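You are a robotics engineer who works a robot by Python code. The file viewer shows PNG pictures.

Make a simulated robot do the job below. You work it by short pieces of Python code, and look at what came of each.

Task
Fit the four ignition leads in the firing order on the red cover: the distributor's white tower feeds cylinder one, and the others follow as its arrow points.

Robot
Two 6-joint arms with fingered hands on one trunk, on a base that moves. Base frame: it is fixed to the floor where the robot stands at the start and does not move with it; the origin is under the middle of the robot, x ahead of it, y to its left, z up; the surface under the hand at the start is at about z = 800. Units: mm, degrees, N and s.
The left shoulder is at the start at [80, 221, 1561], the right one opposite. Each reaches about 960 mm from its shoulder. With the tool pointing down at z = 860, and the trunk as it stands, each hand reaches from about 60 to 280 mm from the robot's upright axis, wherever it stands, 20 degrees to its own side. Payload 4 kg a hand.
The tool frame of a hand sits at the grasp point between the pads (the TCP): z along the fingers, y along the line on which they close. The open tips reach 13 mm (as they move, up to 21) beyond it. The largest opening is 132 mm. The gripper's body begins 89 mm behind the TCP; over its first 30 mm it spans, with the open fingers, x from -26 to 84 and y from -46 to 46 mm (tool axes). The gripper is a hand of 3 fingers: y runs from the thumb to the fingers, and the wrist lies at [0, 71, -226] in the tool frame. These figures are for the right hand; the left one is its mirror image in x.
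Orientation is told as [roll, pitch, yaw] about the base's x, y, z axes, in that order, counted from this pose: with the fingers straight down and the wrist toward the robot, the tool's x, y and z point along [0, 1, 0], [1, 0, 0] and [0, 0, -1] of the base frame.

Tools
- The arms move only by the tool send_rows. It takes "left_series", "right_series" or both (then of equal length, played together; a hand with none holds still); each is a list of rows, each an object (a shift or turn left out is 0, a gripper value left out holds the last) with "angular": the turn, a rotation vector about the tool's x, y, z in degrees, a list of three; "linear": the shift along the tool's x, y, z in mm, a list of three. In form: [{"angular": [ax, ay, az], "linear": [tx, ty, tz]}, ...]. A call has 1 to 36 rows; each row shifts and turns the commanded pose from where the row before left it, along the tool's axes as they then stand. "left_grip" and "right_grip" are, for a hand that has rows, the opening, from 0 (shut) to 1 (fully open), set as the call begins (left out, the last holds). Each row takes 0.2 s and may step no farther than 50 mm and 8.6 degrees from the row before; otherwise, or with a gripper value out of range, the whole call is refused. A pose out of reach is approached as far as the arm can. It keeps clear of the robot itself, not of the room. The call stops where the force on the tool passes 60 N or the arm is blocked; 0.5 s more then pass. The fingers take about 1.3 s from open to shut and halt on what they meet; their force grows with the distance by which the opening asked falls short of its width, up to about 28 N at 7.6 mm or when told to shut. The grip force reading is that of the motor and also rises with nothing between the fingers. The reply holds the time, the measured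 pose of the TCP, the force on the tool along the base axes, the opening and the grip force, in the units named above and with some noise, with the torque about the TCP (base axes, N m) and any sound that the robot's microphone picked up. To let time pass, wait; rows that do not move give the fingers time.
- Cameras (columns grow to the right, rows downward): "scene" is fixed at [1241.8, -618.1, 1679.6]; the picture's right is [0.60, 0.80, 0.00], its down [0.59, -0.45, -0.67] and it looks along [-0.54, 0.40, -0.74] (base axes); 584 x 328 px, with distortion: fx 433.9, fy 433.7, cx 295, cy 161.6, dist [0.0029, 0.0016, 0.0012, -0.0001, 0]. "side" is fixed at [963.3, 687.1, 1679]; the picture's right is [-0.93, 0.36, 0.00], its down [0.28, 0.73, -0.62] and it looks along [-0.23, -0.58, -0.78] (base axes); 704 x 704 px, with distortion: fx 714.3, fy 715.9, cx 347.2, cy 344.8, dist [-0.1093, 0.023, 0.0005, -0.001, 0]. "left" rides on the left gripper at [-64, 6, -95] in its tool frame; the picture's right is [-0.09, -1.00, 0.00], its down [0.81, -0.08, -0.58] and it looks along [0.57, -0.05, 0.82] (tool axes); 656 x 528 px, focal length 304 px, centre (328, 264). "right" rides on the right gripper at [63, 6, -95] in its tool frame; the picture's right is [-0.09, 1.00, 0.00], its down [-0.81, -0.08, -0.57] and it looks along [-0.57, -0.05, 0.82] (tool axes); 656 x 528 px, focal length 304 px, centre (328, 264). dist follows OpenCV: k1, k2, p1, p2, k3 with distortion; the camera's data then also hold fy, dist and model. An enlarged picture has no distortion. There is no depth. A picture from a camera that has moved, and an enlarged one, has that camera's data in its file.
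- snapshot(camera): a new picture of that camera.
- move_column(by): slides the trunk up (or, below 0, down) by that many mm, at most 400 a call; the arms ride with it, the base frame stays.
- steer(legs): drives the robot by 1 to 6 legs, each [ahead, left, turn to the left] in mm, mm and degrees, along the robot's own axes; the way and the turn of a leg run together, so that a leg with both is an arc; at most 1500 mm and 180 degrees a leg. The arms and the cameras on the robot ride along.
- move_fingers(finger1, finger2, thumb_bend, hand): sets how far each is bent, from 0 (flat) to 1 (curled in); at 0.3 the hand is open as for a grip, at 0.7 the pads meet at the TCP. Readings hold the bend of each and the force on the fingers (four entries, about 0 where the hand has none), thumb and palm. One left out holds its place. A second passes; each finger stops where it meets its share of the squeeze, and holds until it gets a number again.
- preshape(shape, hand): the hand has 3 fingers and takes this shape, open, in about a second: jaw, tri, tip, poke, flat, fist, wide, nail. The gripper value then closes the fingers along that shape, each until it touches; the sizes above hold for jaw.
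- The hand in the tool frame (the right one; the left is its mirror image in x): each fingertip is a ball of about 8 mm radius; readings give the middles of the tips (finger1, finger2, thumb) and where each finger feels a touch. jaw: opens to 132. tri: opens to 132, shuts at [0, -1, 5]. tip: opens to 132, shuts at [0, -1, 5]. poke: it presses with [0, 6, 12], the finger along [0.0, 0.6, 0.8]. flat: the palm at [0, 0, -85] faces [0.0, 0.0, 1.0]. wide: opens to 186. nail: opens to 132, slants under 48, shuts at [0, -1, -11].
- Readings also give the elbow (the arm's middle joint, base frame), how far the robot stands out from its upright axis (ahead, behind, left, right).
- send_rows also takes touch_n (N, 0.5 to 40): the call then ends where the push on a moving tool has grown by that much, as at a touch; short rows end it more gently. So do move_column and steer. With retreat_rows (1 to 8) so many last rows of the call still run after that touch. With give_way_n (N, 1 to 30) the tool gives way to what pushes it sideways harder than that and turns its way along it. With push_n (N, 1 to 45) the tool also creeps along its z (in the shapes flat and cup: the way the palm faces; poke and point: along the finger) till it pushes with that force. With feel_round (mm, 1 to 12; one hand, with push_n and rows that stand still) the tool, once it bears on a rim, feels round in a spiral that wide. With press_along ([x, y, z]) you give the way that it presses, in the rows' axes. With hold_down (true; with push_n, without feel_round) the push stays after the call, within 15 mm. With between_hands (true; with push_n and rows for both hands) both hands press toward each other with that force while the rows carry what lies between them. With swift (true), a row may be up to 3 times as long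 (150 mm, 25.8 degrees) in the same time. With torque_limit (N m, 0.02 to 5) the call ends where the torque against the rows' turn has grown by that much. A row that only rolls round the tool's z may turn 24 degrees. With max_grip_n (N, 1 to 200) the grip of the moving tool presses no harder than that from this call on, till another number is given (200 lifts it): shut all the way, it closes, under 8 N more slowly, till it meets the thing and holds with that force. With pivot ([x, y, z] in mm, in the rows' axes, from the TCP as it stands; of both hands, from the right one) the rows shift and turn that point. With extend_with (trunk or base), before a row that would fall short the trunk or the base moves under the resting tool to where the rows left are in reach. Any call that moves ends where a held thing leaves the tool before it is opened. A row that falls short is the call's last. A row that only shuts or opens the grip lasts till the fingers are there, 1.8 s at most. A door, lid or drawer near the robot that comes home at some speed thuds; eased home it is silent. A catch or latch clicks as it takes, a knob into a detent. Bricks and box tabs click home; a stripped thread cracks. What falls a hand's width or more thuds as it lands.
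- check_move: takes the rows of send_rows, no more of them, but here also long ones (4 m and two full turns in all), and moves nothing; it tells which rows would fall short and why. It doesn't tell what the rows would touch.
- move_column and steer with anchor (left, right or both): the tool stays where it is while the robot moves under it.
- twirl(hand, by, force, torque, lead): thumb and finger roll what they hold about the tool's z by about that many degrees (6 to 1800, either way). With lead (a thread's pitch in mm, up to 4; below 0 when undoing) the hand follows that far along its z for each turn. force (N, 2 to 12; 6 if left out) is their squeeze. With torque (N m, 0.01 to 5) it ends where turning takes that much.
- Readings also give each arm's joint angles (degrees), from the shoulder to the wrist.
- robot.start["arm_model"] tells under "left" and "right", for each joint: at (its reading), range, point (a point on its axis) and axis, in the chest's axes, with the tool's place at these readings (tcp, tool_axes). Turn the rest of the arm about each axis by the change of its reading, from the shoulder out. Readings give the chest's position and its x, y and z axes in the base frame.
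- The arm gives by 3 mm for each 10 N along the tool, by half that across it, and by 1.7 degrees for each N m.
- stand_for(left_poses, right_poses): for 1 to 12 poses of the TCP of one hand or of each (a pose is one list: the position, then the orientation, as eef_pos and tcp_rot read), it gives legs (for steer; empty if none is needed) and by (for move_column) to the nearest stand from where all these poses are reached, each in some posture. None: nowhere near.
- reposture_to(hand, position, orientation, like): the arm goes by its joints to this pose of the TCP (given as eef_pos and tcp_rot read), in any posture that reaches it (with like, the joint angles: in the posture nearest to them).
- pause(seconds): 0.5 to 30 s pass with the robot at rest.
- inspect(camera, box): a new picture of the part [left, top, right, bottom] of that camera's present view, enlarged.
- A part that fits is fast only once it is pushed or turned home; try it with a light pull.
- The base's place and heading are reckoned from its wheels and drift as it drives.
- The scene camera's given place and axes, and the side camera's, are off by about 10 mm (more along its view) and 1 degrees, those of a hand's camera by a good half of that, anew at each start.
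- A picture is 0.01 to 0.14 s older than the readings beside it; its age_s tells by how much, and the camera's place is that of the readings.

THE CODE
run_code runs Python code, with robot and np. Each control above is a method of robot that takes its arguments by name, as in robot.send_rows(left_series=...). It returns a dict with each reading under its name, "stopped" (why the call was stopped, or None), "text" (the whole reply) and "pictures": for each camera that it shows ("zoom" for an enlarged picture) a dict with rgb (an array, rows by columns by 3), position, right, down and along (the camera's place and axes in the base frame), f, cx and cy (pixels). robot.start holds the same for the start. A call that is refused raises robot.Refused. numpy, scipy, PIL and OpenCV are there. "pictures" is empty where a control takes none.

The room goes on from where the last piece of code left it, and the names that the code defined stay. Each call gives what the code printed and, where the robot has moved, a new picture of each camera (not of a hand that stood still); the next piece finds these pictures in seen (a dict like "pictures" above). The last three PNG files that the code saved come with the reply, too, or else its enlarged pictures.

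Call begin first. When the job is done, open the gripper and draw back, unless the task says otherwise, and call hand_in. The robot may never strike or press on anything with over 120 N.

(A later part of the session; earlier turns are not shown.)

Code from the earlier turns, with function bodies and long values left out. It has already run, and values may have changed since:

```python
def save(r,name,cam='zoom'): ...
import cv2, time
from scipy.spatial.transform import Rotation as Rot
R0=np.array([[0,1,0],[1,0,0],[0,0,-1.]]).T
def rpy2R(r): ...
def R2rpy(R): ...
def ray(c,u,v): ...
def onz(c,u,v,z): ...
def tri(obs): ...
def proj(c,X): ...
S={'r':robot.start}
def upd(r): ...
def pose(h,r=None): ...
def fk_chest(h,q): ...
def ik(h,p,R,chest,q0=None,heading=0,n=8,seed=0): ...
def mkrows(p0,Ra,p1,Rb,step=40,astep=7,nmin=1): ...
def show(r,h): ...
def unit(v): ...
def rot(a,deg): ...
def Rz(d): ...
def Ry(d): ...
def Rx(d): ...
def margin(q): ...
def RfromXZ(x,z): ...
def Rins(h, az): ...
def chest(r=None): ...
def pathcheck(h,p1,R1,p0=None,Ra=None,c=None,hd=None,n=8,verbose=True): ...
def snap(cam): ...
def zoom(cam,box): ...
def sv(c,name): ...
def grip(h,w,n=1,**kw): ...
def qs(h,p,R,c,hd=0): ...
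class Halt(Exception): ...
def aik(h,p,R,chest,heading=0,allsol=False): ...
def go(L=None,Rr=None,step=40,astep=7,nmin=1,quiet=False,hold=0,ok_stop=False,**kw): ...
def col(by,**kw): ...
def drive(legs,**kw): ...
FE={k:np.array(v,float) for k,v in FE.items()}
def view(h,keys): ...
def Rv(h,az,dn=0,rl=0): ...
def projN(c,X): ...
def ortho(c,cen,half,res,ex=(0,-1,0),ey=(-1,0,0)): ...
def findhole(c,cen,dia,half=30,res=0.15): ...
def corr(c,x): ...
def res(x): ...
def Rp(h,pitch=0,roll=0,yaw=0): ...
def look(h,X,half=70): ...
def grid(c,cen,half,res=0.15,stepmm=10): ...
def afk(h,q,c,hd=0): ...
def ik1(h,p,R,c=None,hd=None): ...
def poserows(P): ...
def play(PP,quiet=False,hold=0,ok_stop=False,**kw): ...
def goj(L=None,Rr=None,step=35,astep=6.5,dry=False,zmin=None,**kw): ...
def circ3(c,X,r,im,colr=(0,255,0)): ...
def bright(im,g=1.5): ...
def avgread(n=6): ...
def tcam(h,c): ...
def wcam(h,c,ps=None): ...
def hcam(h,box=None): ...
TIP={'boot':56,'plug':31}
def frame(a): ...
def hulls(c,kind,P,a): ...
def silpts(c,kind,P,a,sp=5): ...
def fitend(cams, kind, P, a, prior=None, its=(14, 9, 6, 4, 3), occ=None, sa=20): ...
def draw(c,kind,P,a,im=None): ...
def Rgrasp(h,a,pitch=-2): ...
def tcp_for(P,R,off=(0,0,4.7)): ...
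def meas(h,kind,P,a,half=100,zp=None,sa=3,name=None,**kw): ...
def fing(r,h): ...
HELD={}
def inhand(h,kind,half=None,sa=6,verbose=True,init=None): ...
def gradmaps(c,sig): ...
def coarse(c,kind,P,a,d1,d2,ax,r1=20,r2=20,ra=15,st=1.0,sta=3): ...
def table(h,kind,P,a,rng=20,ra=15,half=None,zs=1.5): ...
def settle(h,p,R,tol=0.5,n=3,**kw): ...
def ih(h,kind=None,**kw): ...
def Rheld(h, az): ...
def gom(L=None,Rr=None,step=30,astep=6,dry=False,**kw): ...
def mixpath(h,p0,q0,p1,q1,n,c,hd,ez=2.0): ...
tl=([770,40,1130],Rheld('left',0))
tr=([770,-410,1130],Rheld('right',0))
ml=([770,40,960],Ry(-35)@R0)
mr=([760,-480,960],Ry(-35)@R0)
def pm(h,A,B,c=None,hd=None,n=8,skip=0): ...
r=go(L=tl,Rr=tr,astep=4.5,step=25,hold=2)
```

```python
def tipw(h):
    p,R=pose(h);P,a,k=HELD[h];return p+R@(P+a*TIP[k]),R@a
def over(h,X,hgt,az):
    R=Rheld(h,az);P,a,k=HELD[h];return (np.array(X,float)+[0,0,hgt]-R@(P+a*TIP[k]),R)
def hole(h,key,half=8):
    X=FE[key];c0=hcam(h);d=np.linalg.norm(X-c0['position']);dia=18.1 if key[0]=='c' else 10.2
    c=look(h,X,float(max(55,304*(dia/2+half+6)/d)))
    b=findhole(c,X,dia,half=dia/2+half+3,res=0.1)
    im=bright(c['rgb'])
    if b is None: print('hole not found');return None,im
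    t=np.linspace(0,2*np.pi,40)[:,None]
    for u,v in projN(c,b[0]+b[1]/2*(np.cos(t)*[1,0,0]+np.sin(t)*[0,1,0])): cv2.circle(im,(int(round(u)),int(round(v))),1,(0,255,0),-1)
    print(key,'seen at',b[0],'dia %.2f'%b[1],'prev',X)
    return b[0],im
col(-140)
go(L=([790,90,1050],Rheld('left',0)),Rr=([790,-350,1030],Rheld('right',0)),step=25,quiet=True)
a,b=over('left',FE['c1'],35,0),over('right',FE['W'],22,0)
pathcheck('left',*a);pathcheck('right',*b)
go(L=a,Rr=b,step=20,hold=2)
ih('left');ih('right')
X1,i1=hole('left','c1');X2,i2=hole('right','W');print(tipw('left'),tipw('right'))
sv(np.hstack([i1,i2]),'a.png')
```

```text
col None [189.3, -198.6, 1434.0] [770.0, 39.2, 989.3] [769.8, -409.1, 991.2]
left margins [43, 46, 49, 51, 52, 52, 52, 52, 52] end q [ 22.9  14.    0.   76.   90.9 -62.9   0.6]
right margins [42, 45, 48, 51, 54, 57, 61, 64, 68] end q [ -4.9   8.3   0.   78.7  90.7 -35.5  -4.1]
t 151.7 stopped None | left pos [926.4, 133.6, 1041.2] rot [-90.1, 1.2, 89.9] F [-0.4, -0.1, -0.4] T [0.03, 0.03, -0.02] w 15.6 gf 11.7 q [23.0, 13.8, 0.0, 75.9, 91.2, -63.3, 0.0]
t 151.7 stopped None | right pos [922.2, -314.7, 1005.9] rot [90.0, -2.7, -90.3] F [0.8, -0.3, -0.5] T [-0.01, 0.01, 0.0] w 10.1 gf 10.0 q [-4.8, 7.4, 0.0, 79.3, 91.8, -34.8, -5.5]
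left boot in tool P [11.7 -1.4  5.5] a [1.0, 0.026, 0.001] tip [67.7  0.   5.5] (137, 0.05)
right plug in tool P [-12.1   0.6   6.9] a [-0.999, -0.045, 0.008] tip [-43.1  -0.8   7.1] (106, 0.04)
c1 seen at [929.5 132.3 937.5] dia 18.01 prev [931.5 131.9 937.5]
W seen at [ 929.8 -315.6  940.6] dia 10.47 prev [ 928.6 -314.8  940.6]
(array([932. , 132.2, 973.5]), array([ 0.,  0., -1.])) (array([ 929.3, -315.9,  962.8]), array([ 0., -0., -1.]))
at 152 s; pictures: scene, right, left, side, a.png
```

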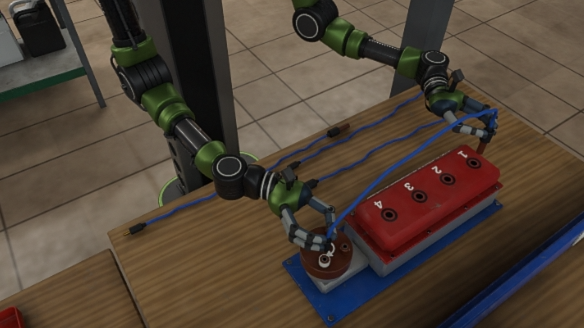

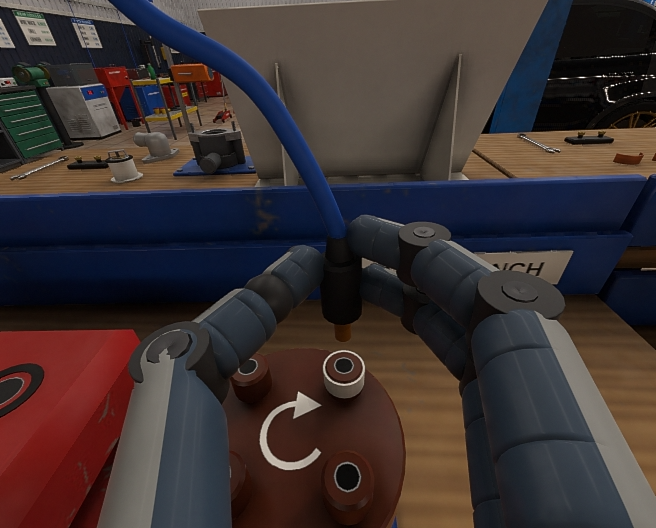

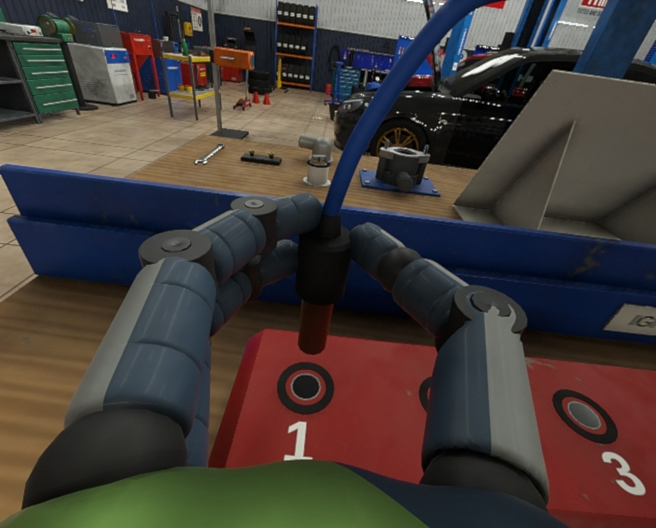

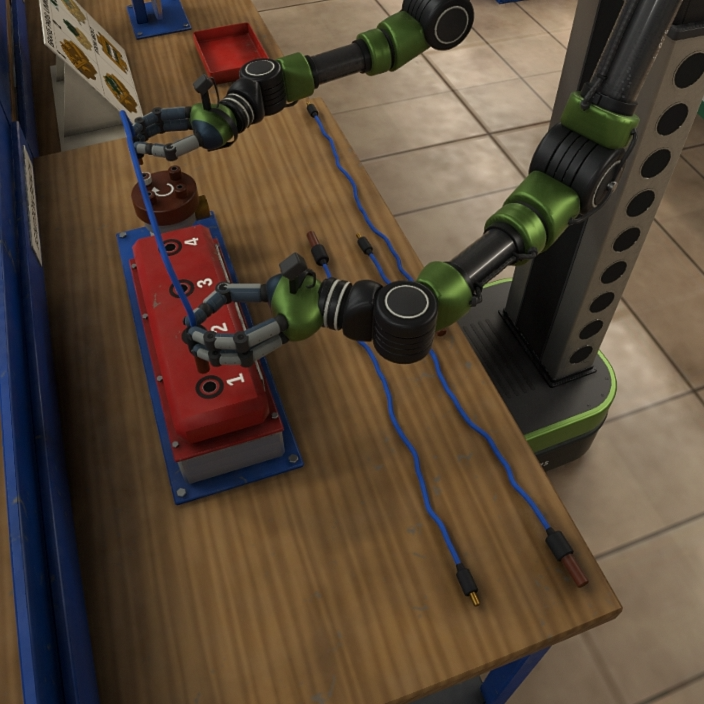

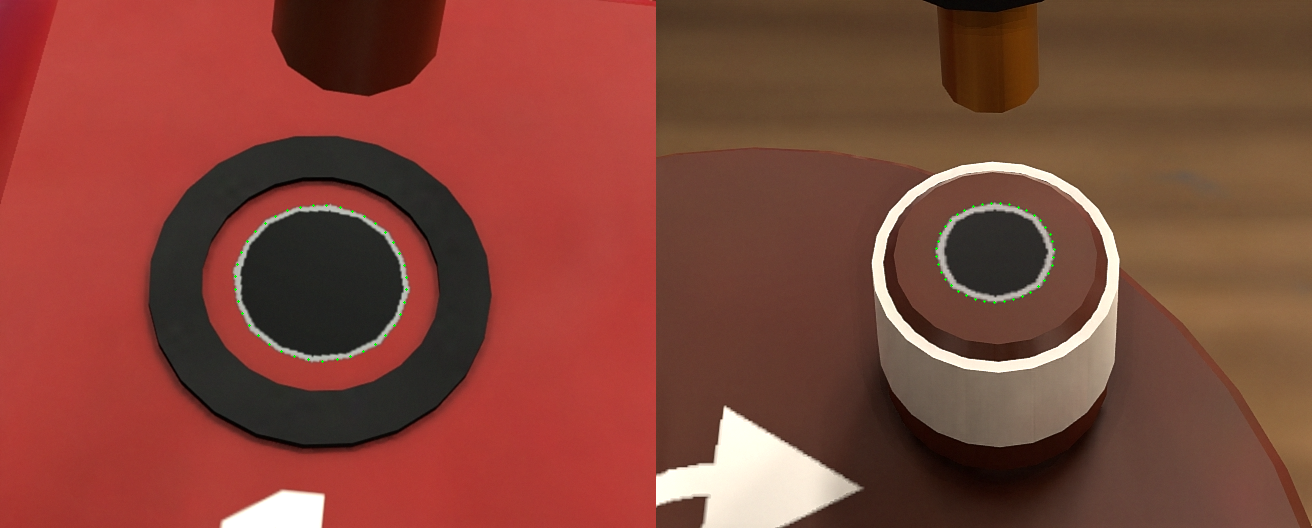

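```python
FE['c1']=np.array([930.2,132.3,937.5]);FE['W']=X2.copy()
a,b=over('left',FE['c1'],5,0),over('right',FE['W'],4,0)
go(L=a,Rr=b,step=6,hold=1,quiet=True)
print(settle('left',*a,step=3),settle('right',*b,step=3))
sv(np.hstack([zoom('scene',[450,133,498,181])['rgb'],zoom('scene',[300,232,348,280])['rgb']]),'a.png')
sv(np.hstack([ih('left'),ih('right')]),'b.png');print(tipw('left'),tipw('right'))
sv(np.hstack([zoom('side',[179,350,239,410])['rgb'],zoom('side',[114,142,174,202])['rgb']]),'c.png')
```

```text
[-1.  -0.5 -1.4] [-0.5  0.1  0.5]
left boot in tool P [11.6 -1.4  5.3] a [1.0, 0.025, 0.002] tip [67.6 -0.   5.4] (138, 0.07)
right plug in tool P [-12.1   0.6   6.9] a [-0.999, -0.044, 0.009] tip [-43.1  -0.8   7.2] (110, 0.04)
(array([929.2, 132.1, 941.2]), array([ 0.,  0., -1.])) (array([ 929.1, -315.7,  945. ]), array([-0., -0., -1.]))
at 159 s; pictures: scene, right, left, side, a.png, b.png, c.png
```

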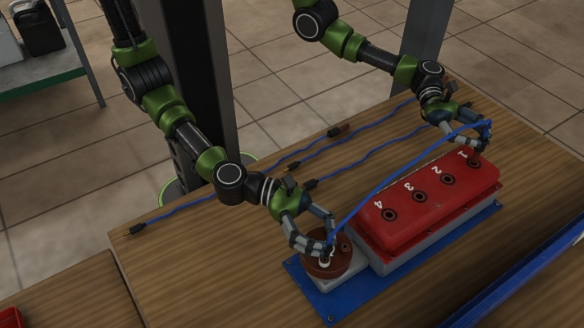

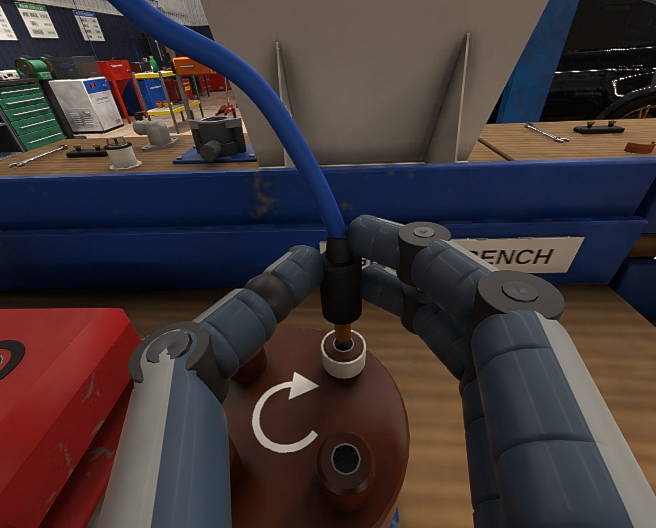

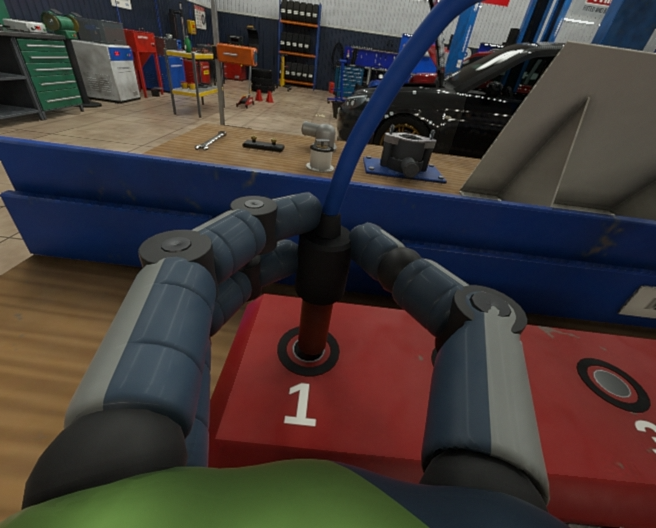

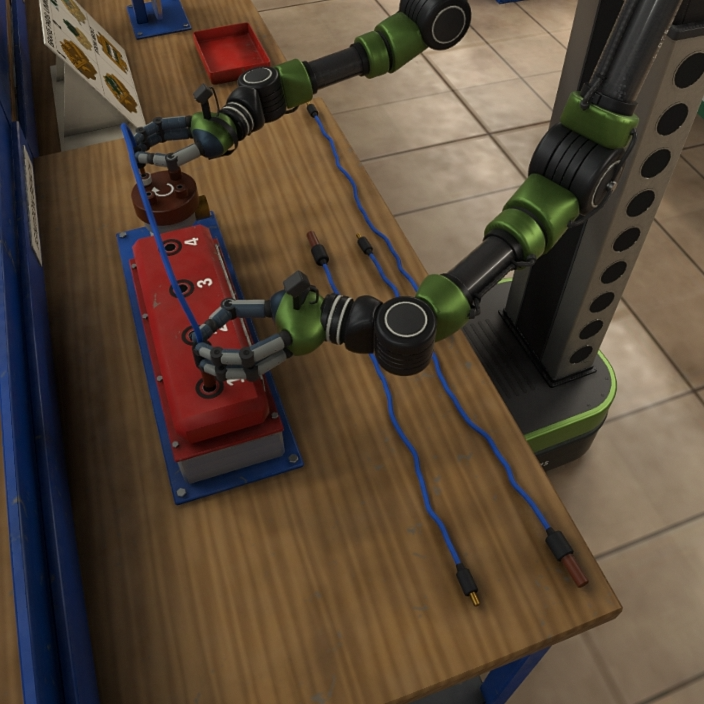

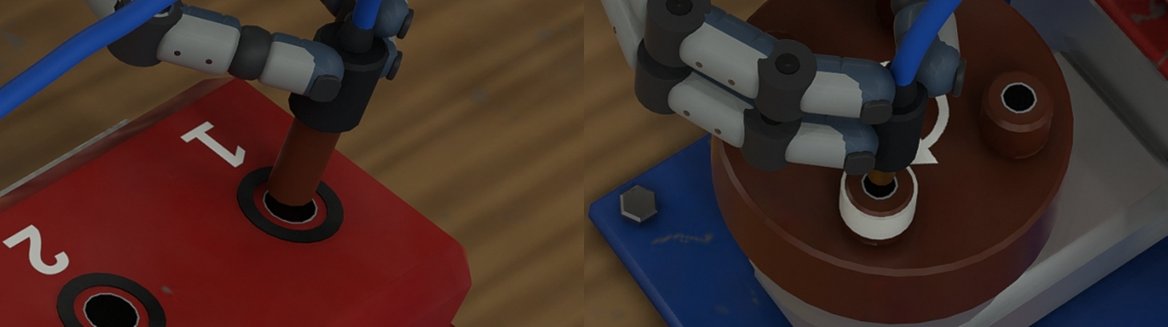

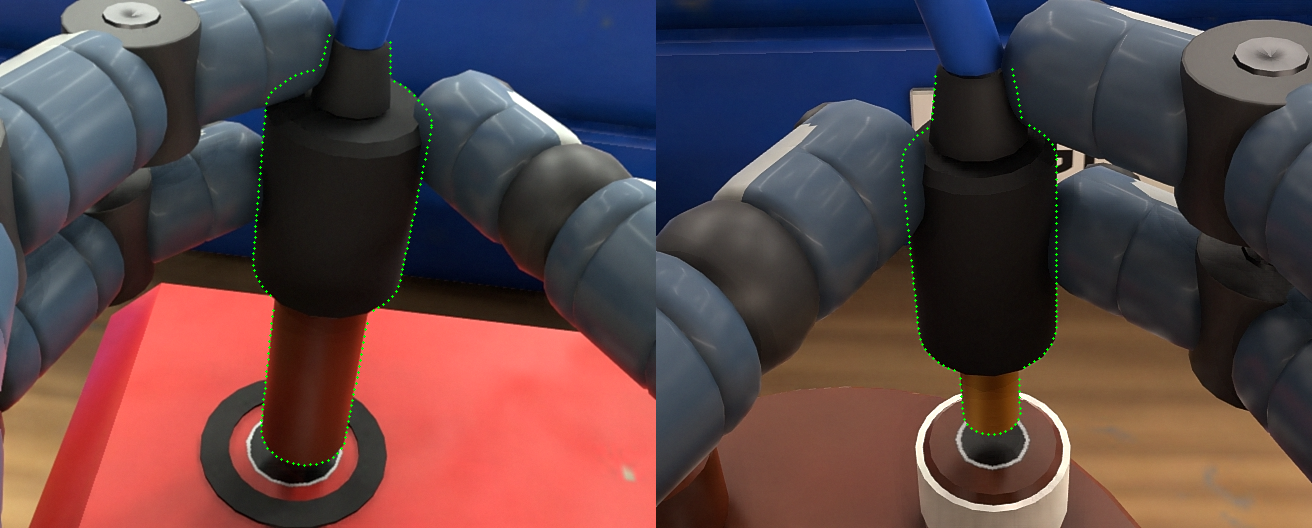

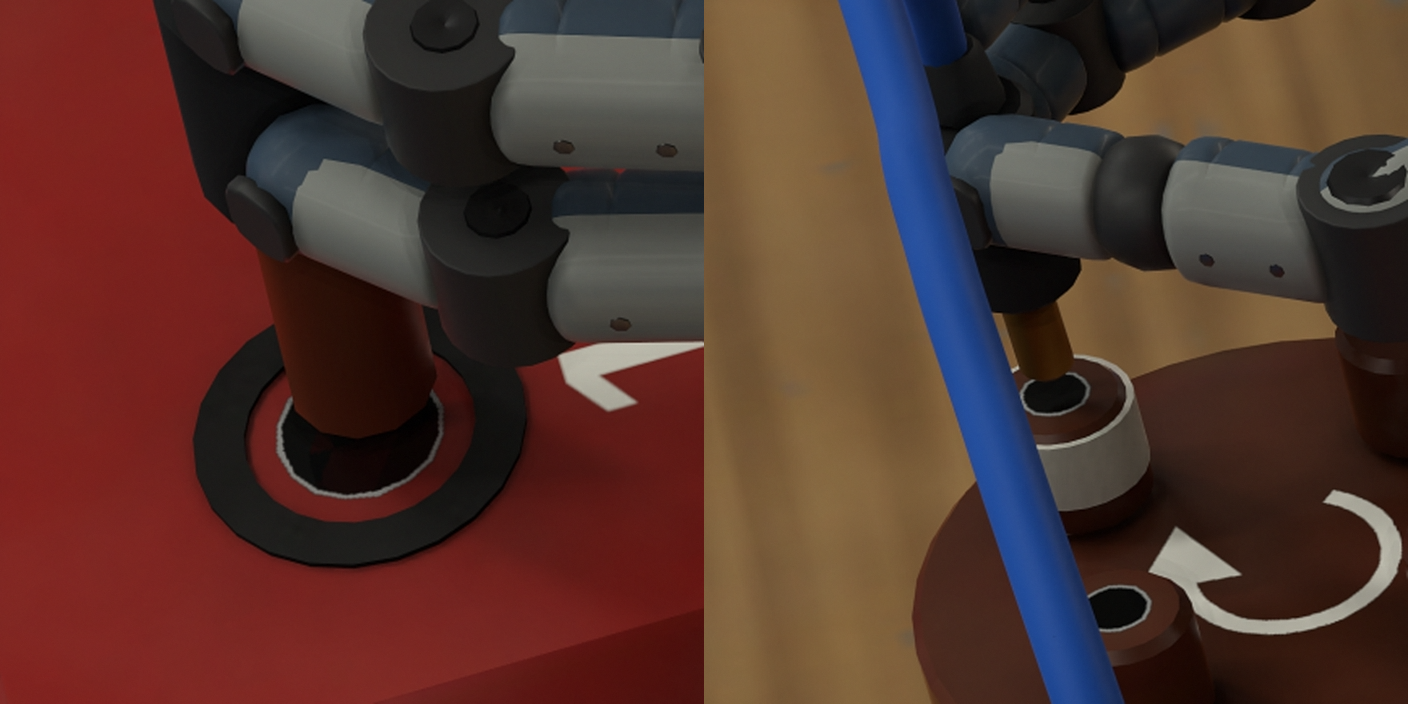

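```python
def rel(h,d,n=1,hold=2,**kw):
    p,R=pose(h);rows=[{'linear':[float(x) for x in R.T@np.array(d,float)/n]}]*n+[{}]*hold
    r=upd(robot.send_rows(**{h+'_series':rows},**kw))
    if 'out of reach' in r['text']: show(r,h);raise Halt('short')
    return r
KN=set(robot.start.keys())|{h+k for h in ['left','right'] for k in ['_mean force','_touch'," joints allow a turn about the tool's z of"]}
def extra(r): return [l for l in r['text'].split('\n') if l.split(':')[0] not in KN]
def st(h,r,key):
    t,a=tipw(h);F=np.array(r.get(h+'_mean force',r[h+'_force']))
    print('tip-hole',t-FE[key],'F',F,'ff',[r[h+'_finger forces'][i] for i in (0,1,4)],'w',r[h+'_grip_width'],extra(r));return F,t-FE[key]
for i in range(12):
    r=rel('right',[0,0,-2],2,touch_n=6);F,d=st('right',r,'W')
    if r['stopped'] or np.linalg.norm(F)>4: break
sv(ih('right'),'a.png')
```

```text
tip-hole [-0.2  0.1  2.4] F [-0.1 -0.4 -0.3] ff [2.8, 6.0, 10.7] w 10.1 []
tip-hole [-0.3 -1.7 -0. ] F [-0.1 -0.1  0.1] ff [2.7, 6.1, 10.7] w 10.1 []
tip-hole [-0.5 -1.2 -1.2] F [ 0.  -0.2 -0.6] ff [2.8, 6.0, 10.6] w 10.1 []
tip-hole [ 0.6  0.8 -2.6] F [0.  0.8 2.2] ff [2.9, 6.1, 10.8] w 10.1 []
tip-hole [-0.5  0.4 -4.4] F [-0.4  0.1  2. ] ff [2.7, 5.7, 11.2] w 10.1 []
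tip-hole [ 0.4  1.4 -7.3] F [0.  0.4 4.5] ff [3.0, 5.7, 11.2] w 10.1 []
right plug in tool P [-11.    0.4   5.1] a [-0.991, -0.038, 0.131] tip [-41.7  -0.7   9.1] (98, 0.09)
at 165 s; pictures: scene, right, side, a.png
```

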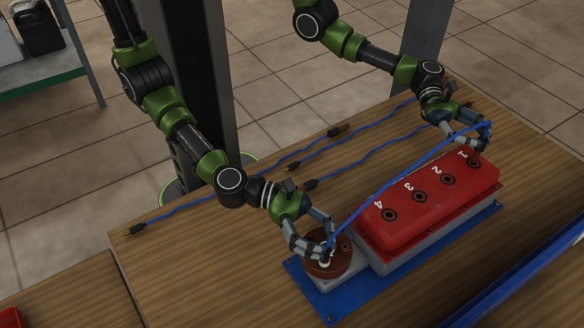

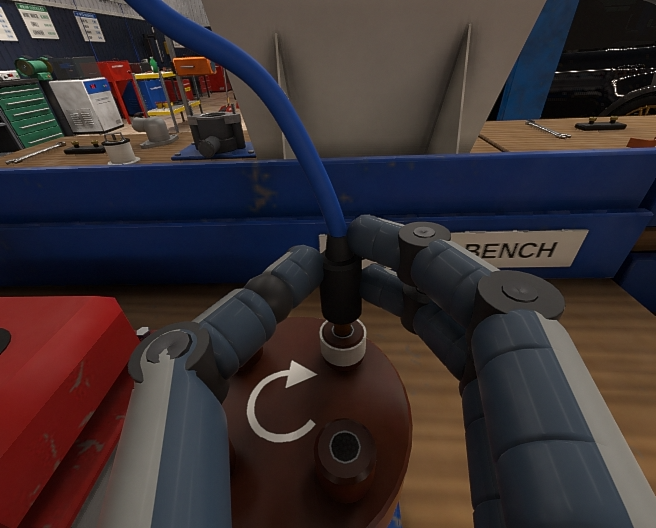

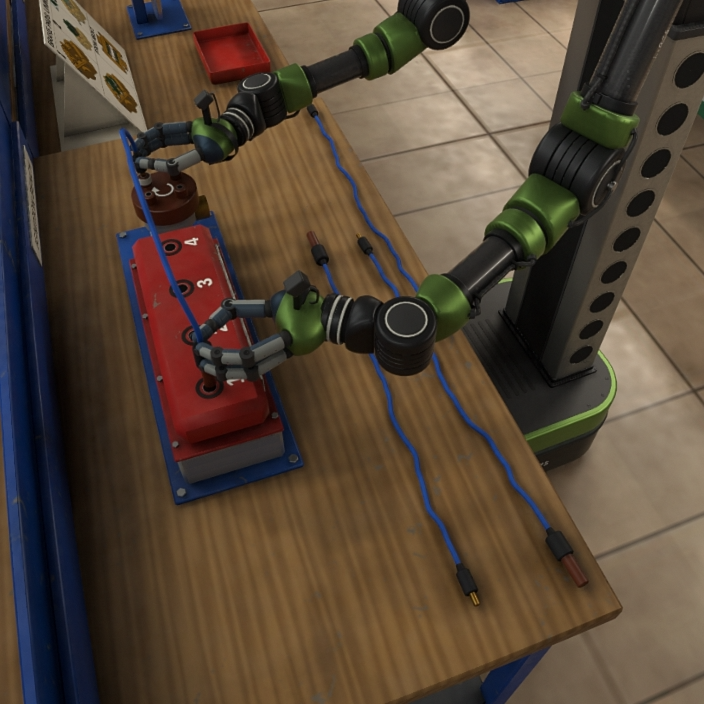

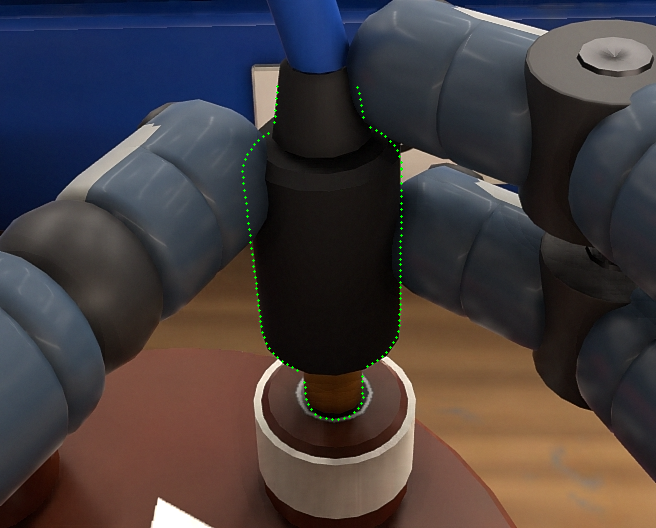

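```python
HELD['right']=(np.array([-12.1,0.6,6.9]),unit([-0.999,-0.044,0.009]),'plug')
def pic2(h):
    b=[228,190,428,351] if h=='right' else [218,190,438,367]
    return bright(zoom(h,b)['rgb'])
i0=zoom('side',[114,142,174,202])['rgb']
for i in range(8):
    r=rel('right',[0,0,-2],2,touch_n=8);F,d=st('right',r,'W')
    if r['stopped'] or np.linalg.norm(F)>13 or extra(r): break
sv(np.hstack([bright(i0),bright(zoom('side',[114,142,174,202])['rgb'])]),'a.png');sv(pic2('right'),'b.png')
```

```text
tip-hole [-0.3  0.  -8.7] F [0.2 1.2 5. ] ff [2.9, 5.6, 11.3] w 10.1 []
tip-hole [-0.2 -0.9 -8.8] F [-0.3  1.4  4.3] ff [3.1, 5.2, 11.5] w 10.1 []
tip-hole [ -0.9  -0.9 -11. ] F [-0.7  0.8  6.4] ff [3.1, 5.2, 11.5] w 10.1 []
tip-hole [ -0.    0.3 -11.7] F [-0.4  0.5  8.2] ff [3.2, 5.1, 11.5] w 10.1 []
tip-hole [ -0.4  -1.3 -11.7] F [-0.5  0.8 10.7] ff [3.3, 5.2, 11.8] w 10.1 []
tip-hole [  1.1   0.  -13.3] F [-0.4  1.6 13.8] ff [3.1, 5.5, 11.7] w 10.1 []
at 171 s; pictures: scene, right, side, a.png, b.png
```

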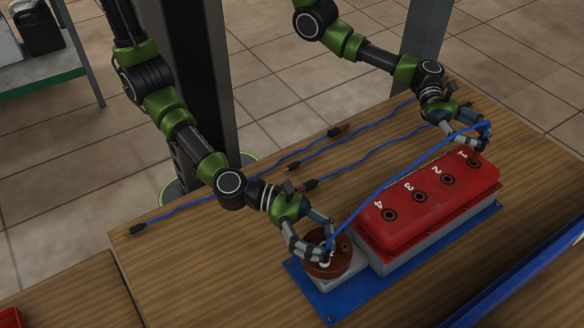

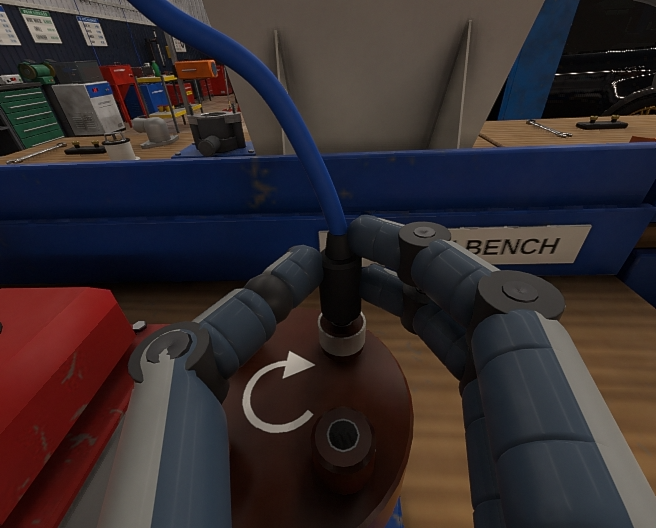

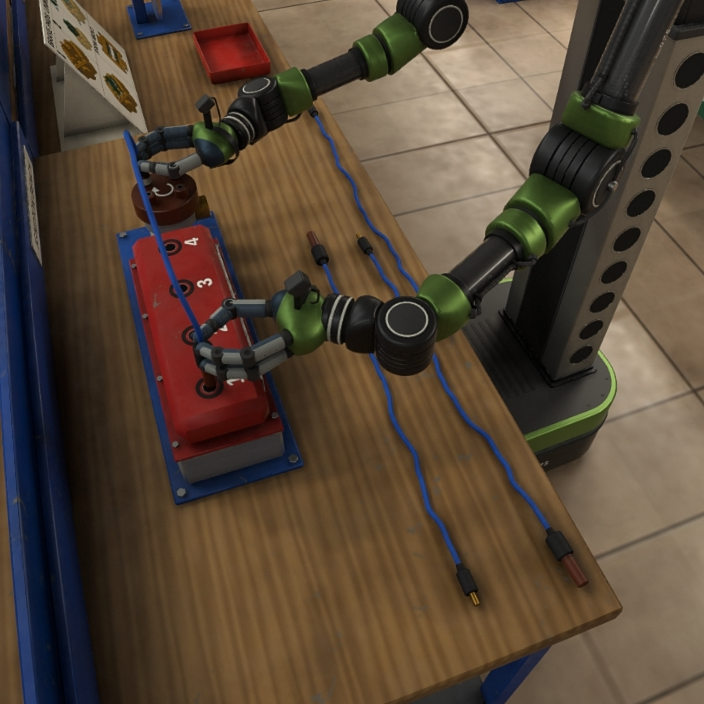

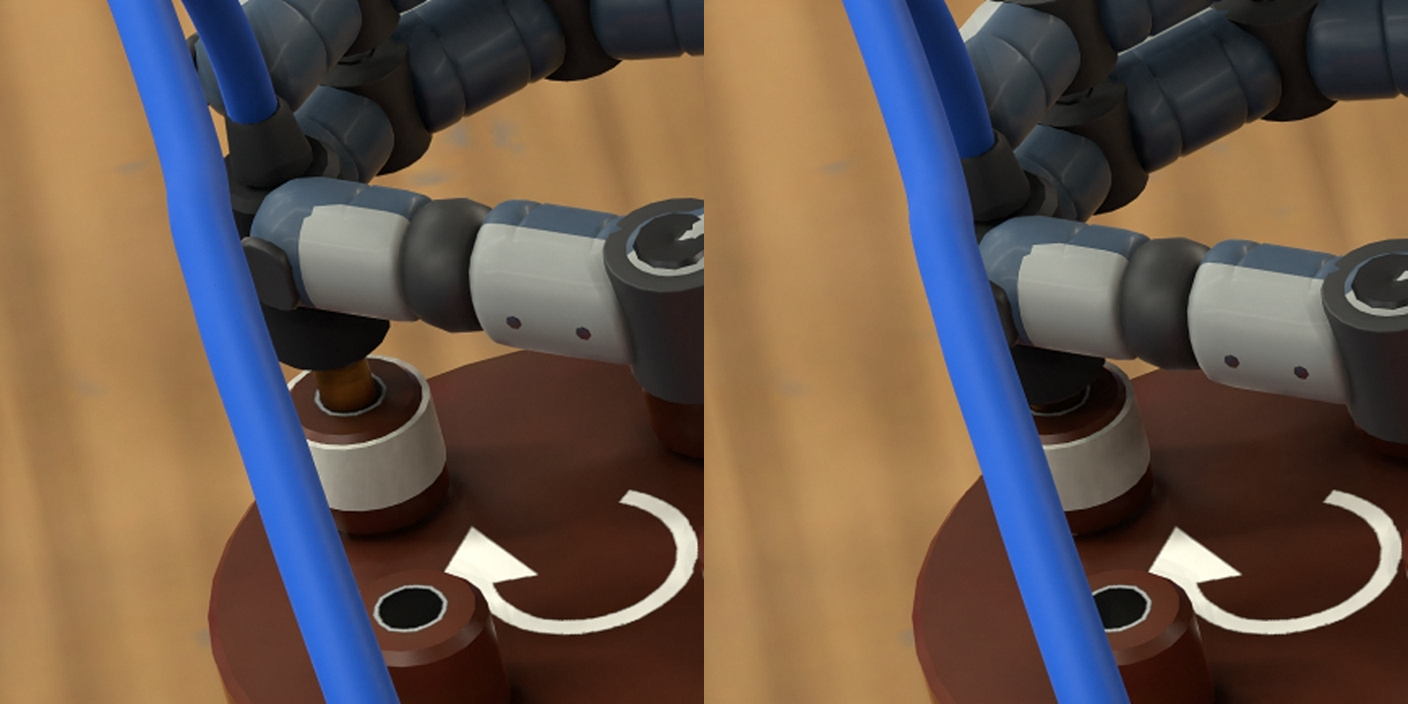

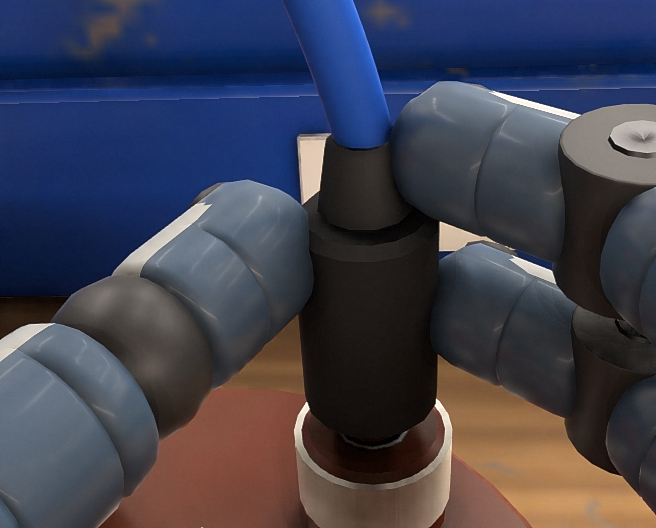

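```python
r=upd(robot.send_rows(right_series=[{}]*3,right_grip=0,max_grip_n=20));st('right',r,'W')
for i in range(8):
    r=rel('right',[0,0,-1.5],2);F,d=st('right',r,'W')
    if r['stopped'] or np.linalg.norm(F)>26 or extra(r): break
sv(bright(zoom('side',[114,142,174,202])['rgb']),'a.png');sv(pic2('right'),'b.png')
```

```text
tip-hole [  1.2   0.1 -13.4] F [-1.   1.6 14. ] ff [6.1, 10.0, 20.2] w 10.1 []
tip-hole [  1.    0.3 -13.8] F [-0.9  1.3 15.5] ff [6.3, 10.1, 19.8] w 10.1 []
tip-hole [  0.5  -1.2 -16. ] F [-0.9  1.2 11.8] ff [6.2, 10.0, 20.4] w 10.0 ['heard: snap']
at 174 s; pictures: scene, right, side, a.png, b.png
```

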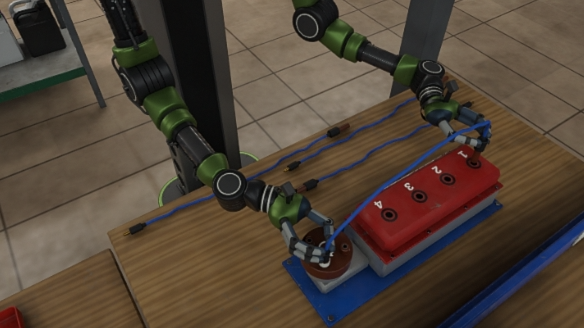

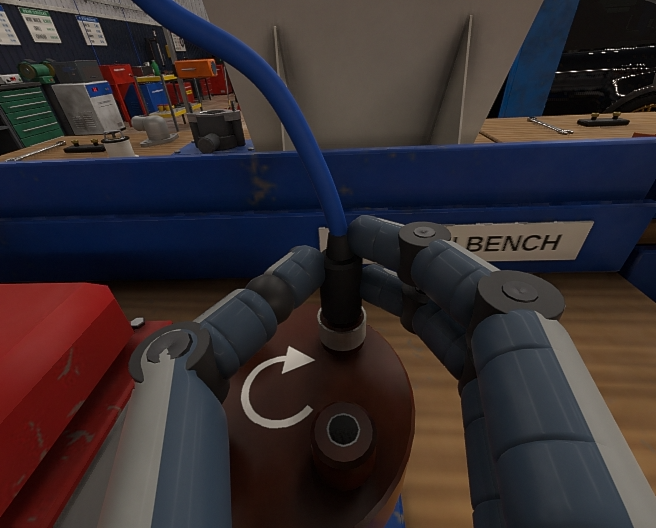

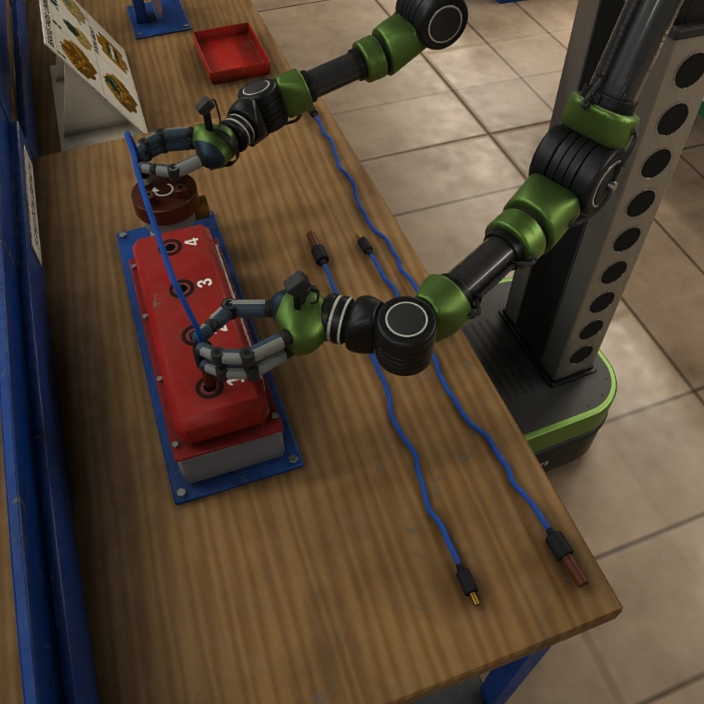

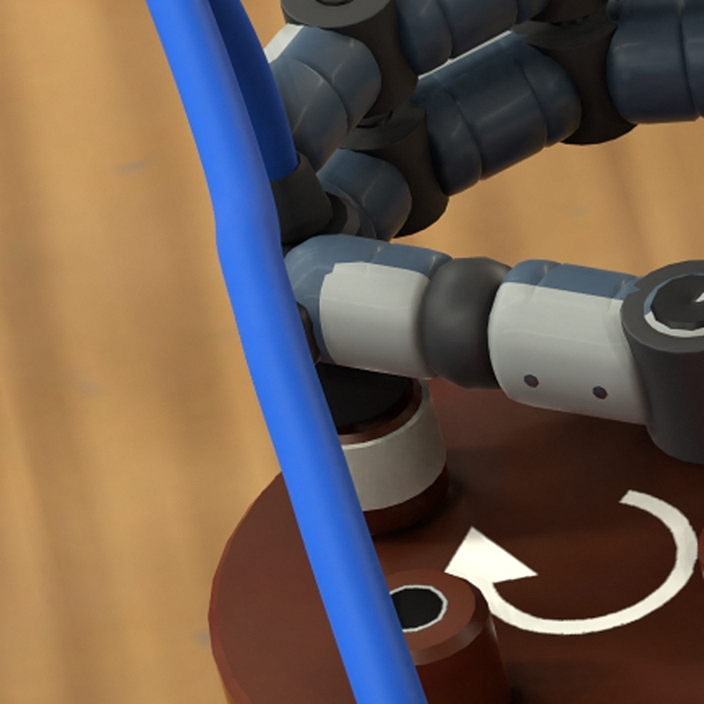

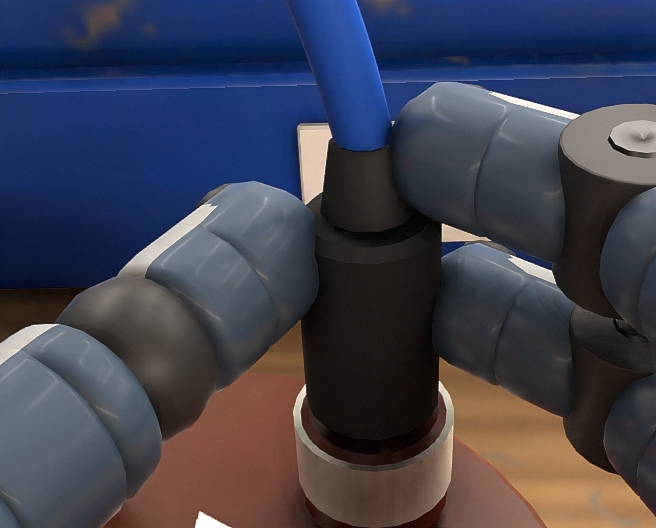

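```python
def seat_and_test(h,key,fmax=19,pull=4.5):
    for i in range(5):
        r=rel(h,[0,0,-1.2],1);F,d=st(h,r,key)
        if F[2]>fmax: break
    print('-- pull')
    for i in range(12):
        r=rel(h,[0,0,float(np.clip((F[2]+pull+1)*0.3,1,3))],1);F,d=st(h,r,key)
        if F[2]<-pull or extra(r): break
    print('-- back')
    for i in range(6):
        r=rel(h,[0,0,-1.5],1);F,d=st(h,r,key)
        if F[2]>4: break
    return r
seat_and_test('right','W')
print('LEFT')
FE['c1']=np.array([930.4,132.3,937.5])
t,a=tipw('left');d=FE['c1']-t;rel('left',[d[0],d[1],0]);st('left',S['r'],'c1')
for i in range(12):
    r=rel('left',[0,0,-3],2,touch_n=6);F,d=st('left',r,'c1')
    if r['stopped'] or np.linalg.norm(F)>6: break
sv(pic2('left'),'b.png')
```

```text
tip-hole [ -0.3  -0.1 -17.8] F [-0.5  1.3 12.1] ff [6.4, 9.9, 20.0] w 10.0 []
tip-hole [ -0.  -0. -18.] F [-2.1  0.4 14.1] ff [6.7, 10.4, 19.9] w 10.0 []
tip-hole [  0.1  -0.1 -18.1] F [-1.7  1.  16.9] ff [6.6, 10.0, 20.3] w 10.0 []
tip-hole [  0.2  -0.  -18.2] F [-3.3 -0.4 19. ] ff [6.8, 10.5, 20.2] w 10.0 []
-- pull
tip-hole [  0.   -0.1 -17.9] F [-2.5  1.3 15.1] ff [6.5, 10.1, 20.6] w 10.0 []
tip-hole [ -0.3  -0.1 -17.7] F [-1.4  1.8  9.8] ff [6.2, 9.9, 20.8] w 10.0 []
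tip-hole [ -0.6  -0.1 -17.5] F [-1.9  1.3  5.2] ff [6.3, 9.9, 20.3] w 10.0 []
tip-hole [ -1.2  -1.4 -16.1] F [-0.1  2.4 -1.8] ff [5.7, 9.7, 21.0] w 9.8 []
tip-hole [ -1.1  -1.5 -15.9] F [-1.   2.4 -7.2] ff [5.9, 9.9, 21.2] w 9.8 []
-- back
tip-hole [ -0.8  -1.5 -15.9] F [-1.4  1.7 -7.2] ff [6.0, 10.1, 20.9] w 9.8 []
tip-hole [ -0.6  -1.4 -16. ] F [-1.5  1.3 -4. ] ff [6.2, 10.2, 20.6] w 9.8 []
tip-hole [ -0.4  -1.3 -16.3] F [-1.2  0.9  0.7] ff [6.4, 10.4, 20.4] w 9.8 []
tip-hole [ -0.5  -1.1 -16.5] F [-1.  -0.1  4.3] ff [6.5, 10.6, 20.1] w 9.8 []
LEFT
tip-hole [0.5 0.8 4.4] F [ 0.1  0.2 -0.4] ff [2.5, 5.5, 10.8] w 15.6 []
tip-hole [0.5 1.2 2. ] F [ 0.2 -0.4 -0.5] ff [2.6, 5.6, 10.8] w 15.6 []
tip-hole [-0.3 -0.4  0.1] F [-0.2 -0.3 -0.2] ff [2.7, 5.6, 10.8] w 15.6 []
tip-hole [-0.9  0.2 -4.4] F [-0.   0.   0.3] ff [2.5, 5.6, 10.7] w 15.6 []
tip-hole [ 0.6  0.4 -7.4] F [ 0.6  0.1 -0.1] ff [2.7, 5.7, 10.7] w 15.5 []
tip-hole [-0.8 -0.3 -9.2] F [ 0.5  0.3 -0.3] ff [2.7, 5.8, 10.8] w 15.5 []
tip-hole [  0.6   0.1 -13.6] F [ 0.1 -0.1 -0. ] ff [2.7, 5.8, 10.6] w 15.5 []
tip-hole [  1.5   0.8 -15. ] F [0.2 0.3 1.3] ff [2.9, 5.7, 10.6] w 15.5 []
tip-hole [ -0.6   0.4 -15.9] F [0.3 0.6 5.8] ff [3.3, 5.6, 10.5] w 15.5 []
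tip-hole [  2.    0.6 -17.7] F [1.  0.7 8.8] ff [3.7, 5.8, 10.4] w 15.3 []
at 193 s; pictures: scene, left, side, b.png
```

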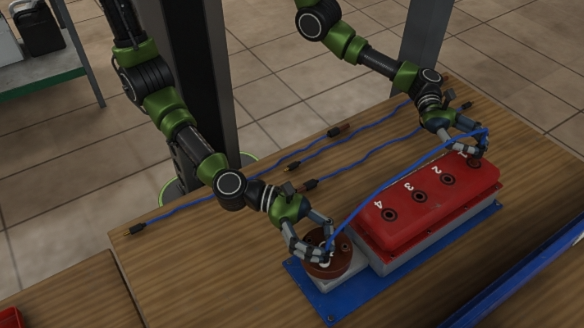

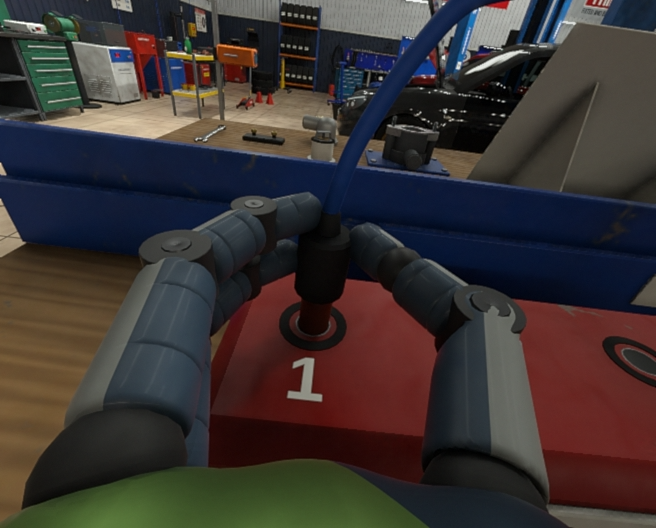

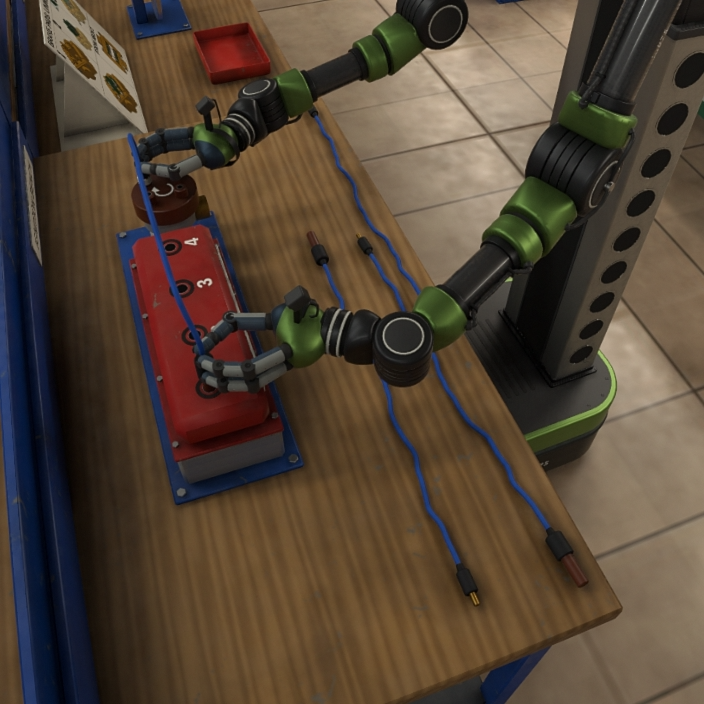

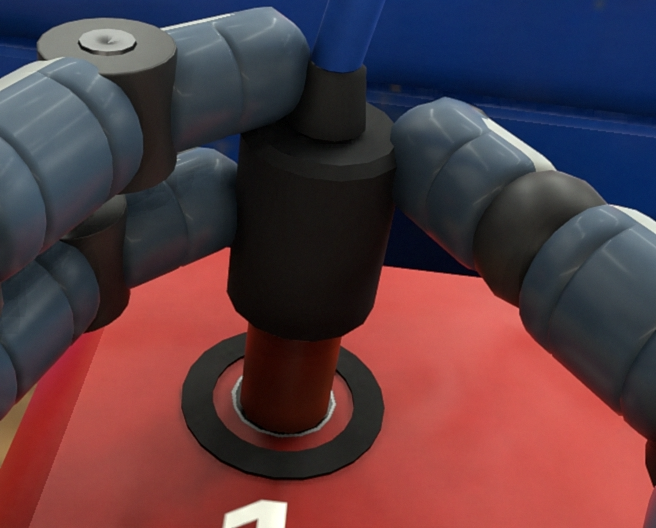

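```python
r=upd(robot.send_rows(left_series=[{}]*3,left_grip=0,max_grip_n=22));st('left',r,'c1')
for i in range(20):
    r=rel('left',[0,0,-2.5],2,hold=1);F,d=st('left',r,'c1')
    if r['stopped'] or np.linalg.norm(F)>26 or extra(r): break
sv(pic2('left'),'b.png');sv(bright(zoom('scene',[440,133,508,181])['rgb']),'a.png')
```

```text
tip-hole [  2.1   0.7 -17.8] F [1.  0.7 8.7] ff [6.6, 10.6, 20.0] w 16.1 []
tip-hole [  2.3  -0.4 -20.6] F [2.1 0.5 6.7] ff [6.6, 10.6, 19.9] w 16.2 []
tip-hole [  1.    0.9 -22.8] F [1.7 1.2 8.1] ff [6.7, 10.5, 19.9] w 16.2 []
tip-hole [  1.1   0.8 -22.9] F [ 2.2  2.  10. ] ff [6.9, 10.9, 19.2] w 16.1 []
tip-hole [  2.1   1.1 -23.7] F [ 2.1  1.9 12.1] ff [7.2, 10.9, 19.1] w 16.1 []
tip-hole [  2.    1.5 -26.2] F [ 1.   2.  15.1] ff [7.5, 10.9, 19.3] w 16.1 []
tip-hole [  3.3   1.6 -27.3] F [ 1.9  1.8 17.3] ff [7.3, 11.1, 19.6] w 16.1 []
tip-hole [  1.6  -0.1 -30.7] F [ 2.6  0.6 16.2] ff [7.2, 10.9, 19.5] w 16.2 []
tip-hole [  2.6   0.8 -32.1] F [ 0.7  1.8 14.7] ff [7.2, 11.1, 19.4] w 16.2 []
tip-hole [  2.4   0.8 -35.3] F [ 1.4  1.2 15.8] ff [7.2, 11.0, 19.3] w 16.2 []
tip-hole [  2.9   0.2 -37. ] F [ 1.9  1.8 15.5] ff [7.3, 10.9, 19.4] w 16.2 []
tip-hole [  3.8   2.3 -41.1] F [ 1.7  0.8 15. ] ff [7.3, 10.9, 19.4] w 16.2 []
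tip-hole [  3.4   0.1 -42.4] F [ 0.4  1.2 15.7] ff [7.3, 11.0, 19.6] w 16.2 ['heard: snap']
at 203 s; pictures: scene, left, side, b.png, a.png
```

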